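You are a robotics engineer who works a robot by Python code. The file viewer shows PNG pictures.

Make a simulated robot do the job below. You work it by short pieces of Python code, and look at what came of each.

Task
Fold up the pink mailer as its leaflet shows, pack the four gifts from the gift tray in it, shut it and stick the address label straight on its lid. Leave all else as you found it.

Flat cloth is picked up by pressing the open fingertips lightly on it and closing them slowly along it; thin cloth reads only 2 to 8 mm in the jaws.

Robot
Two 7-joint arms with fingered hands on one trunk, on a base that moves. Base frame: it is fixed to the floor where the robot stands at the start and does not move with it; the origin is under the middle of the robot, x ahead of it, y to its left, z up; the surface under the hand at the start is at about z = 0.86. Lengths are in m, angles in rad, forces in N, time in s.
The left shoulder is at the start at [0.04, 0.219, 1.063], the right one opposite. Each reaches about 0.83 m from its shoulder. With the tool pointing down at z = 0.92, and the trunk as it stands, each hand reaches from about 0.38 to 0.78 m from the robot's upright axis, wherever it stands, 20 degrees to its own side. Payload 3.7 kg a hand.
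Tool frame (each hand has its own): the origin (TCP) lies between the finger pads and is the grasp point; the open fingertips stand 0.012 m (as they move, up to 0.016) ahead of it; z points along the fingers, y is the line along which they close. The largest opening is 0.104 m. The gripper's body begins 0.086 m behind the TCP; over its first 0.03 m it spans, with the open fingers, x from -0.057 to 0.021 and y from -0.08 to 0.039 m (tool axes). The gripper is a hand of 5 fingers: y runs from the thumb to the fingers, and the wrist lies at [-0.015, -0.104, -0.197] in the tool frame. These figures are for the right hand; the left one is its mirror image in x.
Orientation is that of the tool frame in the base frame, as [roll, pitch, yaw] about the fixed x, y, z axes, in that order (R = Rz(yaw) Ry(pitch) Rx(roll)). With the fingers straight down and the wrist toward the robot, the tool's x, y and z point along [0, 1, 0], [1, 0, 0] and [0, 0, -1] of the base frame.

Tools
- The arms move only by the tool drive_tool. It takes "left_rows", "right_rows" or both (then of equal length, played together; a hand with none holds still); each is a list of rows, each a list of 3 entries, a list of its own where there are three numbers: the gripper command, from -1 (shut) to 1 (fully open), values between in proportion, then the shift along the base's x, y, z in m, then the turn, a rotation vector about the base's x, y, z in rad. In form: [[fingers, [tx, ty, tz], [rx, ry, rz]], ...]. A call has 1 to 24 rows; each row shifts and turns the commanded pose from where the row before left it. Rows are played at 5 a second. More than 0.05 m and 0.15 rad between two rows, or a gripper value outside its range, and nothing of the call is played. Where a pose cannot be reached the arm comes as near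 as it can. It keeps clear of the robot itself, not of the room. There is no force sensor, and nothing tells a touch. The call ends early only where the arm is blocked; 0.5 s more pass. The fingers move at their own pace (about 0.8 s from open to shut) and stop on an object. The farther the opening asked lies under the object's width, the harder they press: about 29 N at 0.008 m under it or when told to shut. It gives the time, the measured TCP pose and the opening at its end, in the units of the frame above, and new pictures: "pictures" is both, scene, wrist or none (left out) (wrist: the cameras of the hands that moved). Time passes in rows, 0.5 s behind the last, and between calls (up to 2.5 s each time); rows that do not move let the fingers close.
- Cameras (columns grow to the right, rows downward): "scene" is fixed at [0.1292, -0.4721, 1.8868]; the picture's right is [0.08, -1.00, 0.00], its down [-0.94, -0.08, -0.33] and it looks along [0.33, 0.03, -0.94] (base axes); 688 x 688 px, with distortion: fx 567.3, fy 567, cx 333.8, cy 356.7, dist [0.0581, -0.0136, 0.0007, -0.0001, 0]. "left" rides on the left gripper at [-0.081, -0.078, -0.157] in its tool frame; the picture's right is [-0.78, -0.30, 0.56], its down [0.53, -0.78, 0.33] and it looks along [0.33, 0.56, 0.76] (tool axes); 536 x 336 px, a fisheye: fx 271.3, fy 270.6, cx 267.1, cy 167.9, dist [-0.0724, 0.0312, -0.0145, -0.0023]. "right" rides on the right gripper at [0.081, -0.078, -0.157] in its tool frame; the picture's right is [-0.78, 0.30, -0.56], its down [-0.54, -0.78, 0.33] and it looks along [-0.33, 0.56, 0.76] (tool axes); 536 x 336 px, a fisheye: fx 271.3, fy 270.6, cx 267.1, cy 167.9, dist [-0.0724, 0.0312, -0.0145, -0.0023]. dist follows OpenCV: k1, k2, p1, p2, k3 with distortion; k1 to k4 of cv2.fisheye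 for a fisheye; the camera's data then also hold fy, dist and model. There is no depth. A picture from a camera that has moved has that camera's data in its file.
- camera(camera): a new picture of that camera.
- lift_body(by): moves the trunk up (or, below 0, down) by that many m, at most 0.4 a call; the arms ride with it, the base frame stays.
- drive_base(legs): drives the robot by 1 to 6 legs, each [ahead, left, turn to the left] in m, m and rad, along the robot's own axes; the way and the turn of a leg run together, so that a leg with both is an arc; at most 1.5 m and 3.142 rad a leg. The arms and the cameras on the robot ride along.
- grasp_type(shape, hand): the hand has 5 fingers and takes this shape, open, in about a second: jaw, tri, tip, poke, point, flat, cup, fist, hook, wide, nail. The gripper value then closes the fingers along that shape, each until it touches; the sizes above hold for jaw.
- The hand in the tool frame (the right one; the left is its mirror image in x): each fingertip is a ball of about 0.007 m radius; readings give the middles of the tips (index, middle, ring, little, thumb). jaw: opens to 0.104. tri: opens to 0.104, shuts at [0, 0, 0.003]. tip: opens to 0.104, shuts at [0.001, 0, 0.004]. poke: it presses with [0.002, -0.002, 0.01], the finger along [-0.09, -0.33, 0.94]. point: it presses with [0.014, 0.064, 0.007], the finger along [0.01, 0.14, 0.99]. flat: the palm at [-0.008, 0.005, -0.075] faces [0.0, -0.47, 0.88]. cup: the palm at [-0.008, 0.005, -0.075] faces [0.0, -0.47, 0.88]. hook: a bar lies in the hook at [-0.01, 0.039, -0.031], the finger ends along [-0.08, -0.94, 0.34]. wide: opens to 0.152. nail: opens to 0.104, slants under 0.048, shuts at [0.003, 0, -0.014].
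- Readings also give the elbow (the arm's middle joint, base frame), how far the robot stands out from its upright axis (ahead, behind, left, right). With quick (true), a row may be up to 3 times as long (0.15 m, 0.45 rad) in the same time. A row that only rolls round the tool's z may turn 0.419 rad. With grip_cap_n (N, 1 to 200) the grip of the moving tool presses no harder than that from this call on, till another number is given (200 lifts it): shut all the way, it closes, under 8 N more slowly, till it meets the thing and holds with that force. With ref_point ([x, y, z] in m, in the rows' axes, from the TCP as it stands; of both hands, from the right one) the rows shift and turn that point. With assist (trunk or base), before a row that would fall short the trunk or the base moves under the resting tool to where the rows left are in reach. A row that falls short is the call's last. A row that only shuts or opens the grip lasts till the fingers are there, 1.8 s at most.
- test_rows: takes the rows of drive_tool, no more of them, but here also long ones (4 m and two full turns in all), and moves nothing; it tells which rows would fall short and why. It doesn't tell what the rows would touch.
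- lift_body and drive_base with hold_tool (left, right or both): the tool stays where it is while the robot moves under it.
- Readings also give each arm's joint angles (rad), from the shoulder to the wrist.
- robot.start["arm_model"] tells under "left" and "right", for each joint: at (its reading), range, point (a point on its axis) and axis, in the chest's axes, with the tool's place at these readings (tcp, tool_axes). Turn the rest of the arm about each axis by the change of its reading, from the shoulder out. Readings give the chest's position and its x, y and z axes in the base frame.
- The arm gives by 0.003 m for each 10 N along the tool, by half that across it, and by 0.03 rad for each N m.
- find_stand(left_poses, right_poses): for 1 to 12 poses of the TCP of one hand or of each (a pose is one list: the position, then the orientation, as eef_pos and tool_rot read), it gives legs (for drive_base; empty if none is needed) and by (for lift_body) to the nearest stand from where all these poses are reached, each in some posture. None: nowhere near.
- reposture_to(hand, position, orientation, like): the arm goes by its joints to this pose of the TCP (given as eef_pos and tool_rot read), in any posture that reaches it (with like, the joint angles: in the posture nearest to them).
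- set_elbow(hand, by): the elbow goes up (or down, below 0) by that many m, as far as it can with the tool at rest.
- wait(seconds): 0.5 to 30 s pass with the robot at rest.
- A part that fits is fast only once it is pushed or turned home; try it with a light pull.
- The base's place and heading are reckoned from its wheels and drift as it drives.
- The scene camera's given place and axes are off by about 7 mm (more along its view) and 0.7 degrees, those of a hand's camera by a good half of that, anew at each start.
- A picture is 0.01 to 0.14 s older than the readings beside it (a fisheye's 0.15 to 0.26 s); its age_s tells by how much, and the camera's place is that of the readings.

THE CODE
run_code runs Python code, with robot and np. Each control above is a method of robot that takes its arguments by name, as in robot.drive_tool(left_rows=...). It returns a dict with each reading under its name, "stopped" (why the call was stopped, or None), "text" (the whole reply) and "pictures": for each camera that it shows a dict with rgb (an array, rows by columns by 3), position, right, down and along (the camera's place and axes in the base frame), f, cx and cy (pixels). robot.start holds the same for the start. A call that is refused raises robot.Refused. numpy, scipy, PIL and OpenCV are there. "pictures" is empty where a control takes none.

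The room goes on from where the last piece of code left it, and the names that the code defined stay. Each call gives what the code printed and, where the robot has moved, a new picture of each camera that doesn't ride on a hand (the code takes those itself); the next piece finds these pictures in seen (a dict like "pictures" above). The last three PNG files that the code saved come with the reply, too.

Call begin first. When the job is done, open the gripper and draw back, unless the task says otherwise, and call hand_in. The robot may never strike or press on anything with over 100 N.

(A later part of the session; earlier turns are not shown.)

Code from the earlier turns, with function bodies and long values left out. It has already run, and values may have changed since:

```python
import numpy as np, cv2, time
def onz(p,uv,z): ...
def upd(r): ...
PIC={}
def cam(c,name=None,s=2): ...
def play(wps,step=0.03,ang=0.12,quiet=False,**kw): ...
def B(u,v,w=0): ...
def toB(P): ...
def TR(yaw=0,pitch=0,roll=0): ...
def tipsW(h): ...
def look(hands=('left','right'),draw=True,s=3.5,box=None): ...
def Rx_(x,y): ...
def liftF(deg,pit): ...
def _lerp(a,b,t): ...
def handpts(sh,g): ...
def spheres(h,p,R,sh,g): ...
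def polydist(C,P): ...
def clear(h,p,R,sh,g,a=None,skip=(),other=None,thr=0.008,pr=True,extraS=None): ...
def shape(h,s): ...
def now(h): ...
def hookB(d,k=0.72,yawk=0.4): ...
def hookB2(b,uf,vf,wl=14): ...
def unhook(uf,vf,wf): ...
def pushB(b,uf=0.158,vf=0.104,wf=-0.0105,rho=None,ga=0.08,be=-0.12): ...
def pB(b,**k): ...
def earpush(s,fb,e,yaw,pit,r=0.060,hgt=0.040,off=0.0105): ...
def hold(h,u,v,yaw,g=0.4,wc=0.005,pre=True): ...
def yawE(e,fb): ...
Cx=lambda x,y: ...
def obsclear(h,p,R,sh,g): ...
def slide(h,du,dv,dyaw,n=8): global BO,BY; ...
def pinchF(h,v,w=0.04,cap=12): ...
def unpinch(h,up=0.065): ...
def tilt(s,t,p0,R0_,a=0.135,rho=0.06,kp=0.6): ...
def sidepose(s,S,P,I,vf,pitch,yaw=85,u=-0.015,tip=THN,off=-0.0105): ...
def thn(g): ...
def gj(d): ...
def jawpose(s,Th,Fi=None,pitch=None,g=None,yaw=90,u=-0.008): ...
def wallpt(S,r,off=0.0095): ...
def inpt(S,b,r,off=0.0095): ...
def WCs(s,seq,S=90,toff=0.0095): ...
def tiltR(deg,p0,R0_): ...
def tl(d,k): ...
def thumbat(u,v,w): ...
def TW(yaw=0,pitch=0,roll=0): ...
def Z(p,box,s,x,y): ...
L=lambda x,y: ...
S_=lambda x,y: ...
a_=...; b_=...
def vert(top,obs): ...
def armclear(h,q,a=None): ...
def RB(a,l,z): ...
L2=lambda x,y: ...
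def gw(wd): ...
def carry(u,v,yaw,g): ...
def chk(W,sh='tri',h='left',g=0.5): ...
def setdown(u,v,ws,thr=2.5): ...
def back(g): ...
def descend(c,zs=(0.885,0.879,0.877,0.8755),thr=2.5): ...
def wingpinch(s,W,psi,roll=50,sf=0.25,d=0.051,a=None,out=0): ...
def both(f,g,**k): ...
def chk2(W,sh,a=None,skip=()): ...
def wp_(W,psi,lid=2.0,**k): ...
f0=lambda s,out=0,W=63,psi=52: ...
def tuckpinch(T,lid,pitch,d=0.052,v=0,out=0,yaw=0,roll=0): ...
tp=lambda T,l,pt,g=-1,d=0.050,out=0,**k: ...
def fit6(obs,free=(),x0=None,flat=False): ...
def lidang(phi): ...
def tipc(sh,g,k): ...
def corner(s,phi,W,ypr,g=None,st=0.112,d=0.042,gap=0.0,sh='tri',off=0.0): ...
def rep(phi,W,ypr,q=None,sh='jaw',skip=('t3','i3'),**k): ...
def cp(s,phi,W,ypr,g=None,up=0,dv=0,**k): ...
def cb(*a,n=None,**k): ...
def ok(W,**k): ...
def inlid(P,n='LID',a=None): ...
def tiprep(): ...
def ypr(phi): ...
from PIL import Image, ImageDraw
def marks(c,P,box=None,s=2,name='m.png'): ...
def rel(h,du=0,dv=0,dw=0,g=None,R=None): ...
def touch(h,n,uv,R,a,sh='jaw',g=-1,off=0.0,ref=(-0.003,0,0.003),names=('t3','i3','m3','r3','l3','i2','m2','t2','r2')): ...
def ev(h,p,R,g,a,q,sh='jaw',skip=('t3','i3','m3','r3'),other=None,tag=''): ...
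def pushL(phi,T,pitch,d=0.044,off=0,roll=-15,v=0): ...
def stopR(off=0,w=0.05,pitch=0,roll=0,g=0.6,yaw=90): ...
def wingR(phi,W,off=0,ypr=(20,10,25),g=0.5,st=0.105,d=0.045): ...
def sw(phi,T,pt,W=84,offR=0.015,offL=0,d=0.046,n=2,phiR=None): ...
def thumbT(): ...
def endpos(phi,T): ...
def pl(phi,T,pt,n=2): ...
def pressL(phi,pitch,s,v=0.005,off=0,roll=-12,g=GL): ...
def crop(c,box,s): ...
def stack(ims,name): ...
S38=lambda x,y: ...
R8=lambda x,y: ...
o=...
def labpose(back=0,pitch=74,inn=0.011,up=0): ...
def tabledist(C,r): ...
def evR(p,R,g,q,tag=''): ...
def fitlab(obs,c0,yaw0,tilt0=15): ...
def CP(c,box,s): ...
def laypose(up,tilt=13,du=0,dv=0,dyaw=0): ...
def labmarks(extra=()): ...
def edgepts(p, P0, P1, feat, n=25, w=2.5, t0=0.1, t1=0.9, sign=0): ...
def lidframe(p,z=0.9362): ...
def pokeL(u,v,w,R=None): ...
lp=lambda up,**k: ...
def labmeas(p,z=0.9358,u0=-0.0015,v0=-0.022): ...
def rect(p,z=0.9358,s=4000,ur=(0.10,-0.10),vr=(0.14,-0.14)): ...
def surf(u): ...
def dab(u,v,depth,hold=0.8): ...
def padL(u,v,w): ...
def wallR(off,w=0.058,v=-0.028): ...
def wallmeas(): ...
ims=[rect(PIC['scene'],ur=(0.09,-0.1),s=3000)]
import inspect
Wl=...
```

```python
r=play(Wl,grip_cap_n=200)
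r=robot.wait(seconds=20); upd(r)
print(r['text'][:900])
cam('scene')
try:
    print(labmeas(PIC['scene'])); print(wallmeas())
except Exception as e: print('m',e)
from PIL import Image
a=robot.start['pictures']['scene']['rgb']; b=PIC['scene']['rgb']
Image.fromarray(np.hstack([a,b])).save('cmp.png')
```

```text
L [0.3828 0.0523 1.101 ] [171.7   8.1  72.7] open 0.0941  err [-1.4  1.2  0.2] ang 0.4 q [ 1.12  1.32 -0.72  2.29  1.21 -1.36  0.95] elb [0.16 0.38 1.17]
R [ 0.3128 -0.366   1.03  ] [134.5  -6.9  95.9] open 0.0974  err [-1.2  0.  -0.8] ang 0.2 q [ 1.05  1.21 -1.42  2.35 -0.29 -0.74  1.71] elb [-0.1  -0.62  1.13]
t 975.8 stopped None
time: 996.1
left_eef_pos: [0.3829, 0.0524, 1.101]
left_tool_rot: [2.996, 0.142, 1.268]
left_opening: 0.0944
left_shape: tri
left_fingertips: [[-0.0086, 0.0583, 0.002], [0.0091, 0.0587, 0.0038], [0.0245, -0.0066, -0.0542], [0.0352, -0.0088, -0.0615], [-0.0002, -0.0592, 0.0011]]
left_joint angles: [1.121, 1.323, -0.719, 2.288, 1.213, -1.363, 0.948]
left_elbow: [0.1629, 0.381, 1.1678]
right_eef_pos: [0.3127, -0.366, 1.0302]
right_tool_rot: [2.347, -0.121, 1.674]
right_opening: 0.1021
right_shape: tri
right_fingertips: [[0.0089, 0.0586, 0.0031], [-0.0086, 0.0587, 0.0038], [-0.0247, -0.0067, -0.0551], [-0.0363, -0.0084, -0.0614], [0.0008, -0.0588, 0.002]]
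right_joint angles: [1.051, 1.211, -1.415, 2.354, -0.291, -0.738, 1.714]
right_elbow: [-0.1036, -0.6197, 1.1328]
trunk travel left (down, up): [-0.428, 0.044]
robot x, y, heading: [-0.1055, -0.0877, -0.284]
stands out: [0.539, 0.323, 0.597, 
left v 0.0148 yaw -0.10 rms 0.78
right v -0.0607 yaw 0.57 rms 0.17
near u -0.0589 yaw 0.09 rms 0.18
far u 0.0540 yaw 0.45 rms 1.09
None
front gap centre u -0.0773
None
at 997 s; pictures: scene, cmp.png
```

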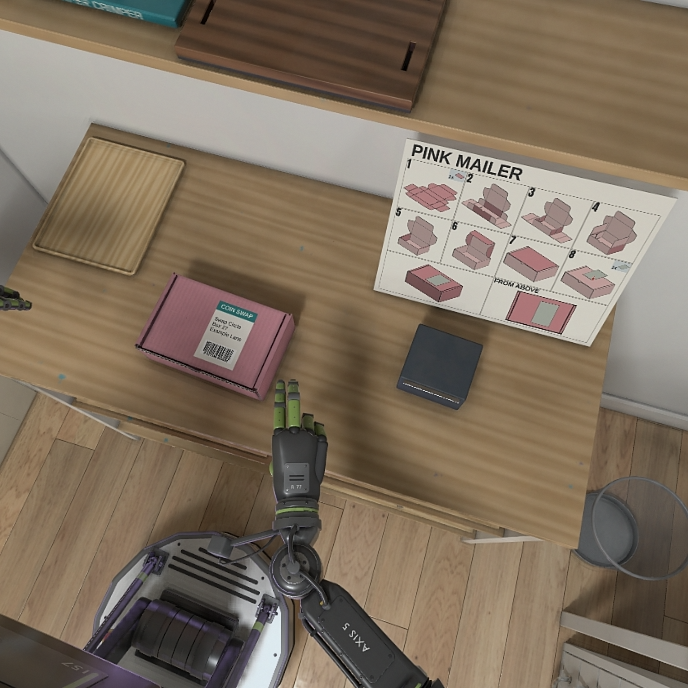

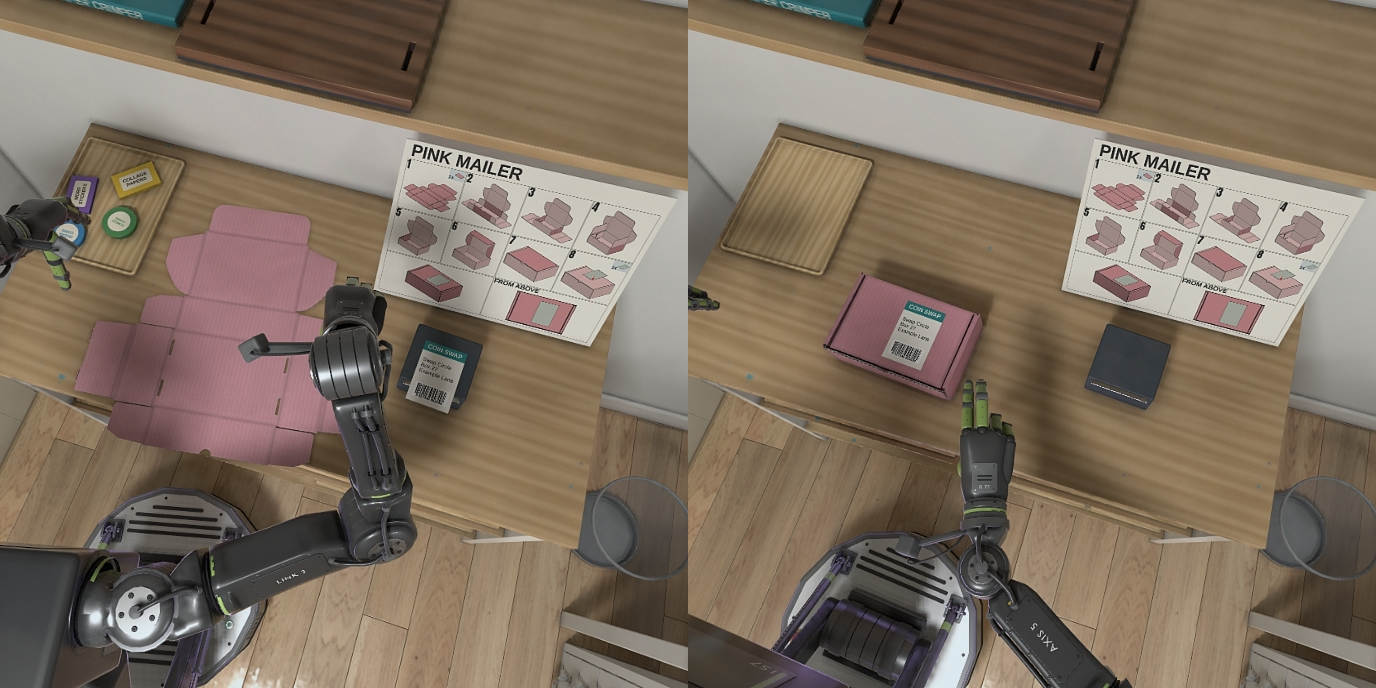

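```python
Wl=[{'right':(B(-0.14,-0.28,0.23),TR(15,45,10),1)}]
k=ok(Wl); print(k)
if k:
    r=play(Wl)
r=robot.wait(seconds=3); upd(r)
cam('scene'); print(labmeas(PIC['scene']), wallmeas())
from PIL import Image
Image.fromarray(PIC['scene']['rgb'][250:420,115:320]).resize((1025,850),Image.LANCZOS).save('final.png')
```

```text
True
L [0.3826 0.0522 1.1012] [171.7   8.1  72.7] open 0.0944  err [-1.6  1.1  0.4] ang 0.4 q [ 1.12  1.32 -0.72  2.29  1.21 -1.36  0.95] elb [0.16 0.38 1.17]
R [ 0.2696 -0.4378  1.092 ] [134.5  -6.9  95.9] open 0.102  err [-2.7 -0.6  1.2] ang 0.2 q [ 1.15  1.57 -1.31  2.4  -0.05 -0.43  1.67] elb [-0.2  -0.62  1.19]
t 1000.8 stopped None
left v 0.0148 yaw -0.11 rms 0.79
right v -0.0607 yaw 0.56 rms 0.16
near u -0.0589 yaw 0.10 rms 0.18
far u 0.0540 yaw 0.46 rms 1.08
front gap centre u -0.0773
None None
at 1005 s; pictures: scene, final.png
```

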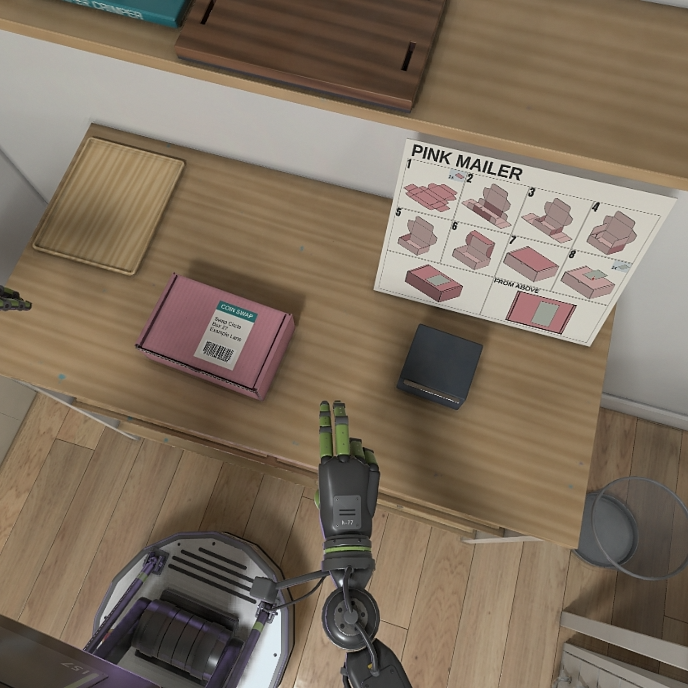

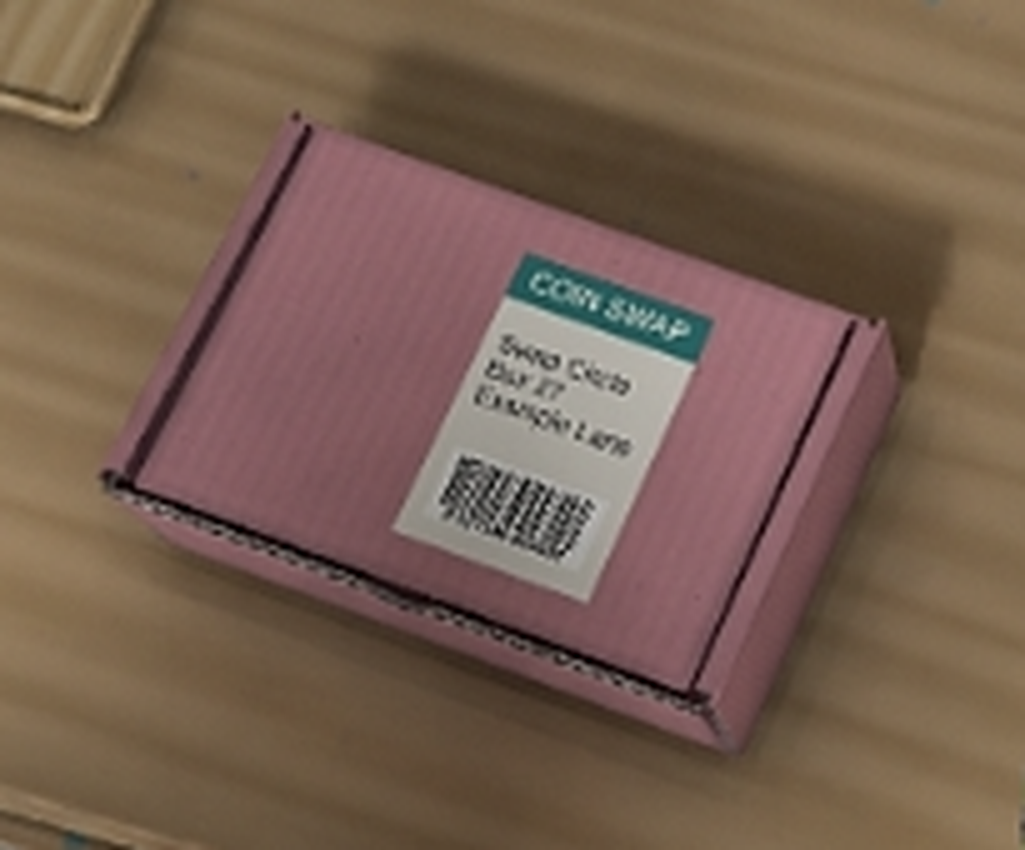

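Request:
hand_in()

```text
Handed in.
```

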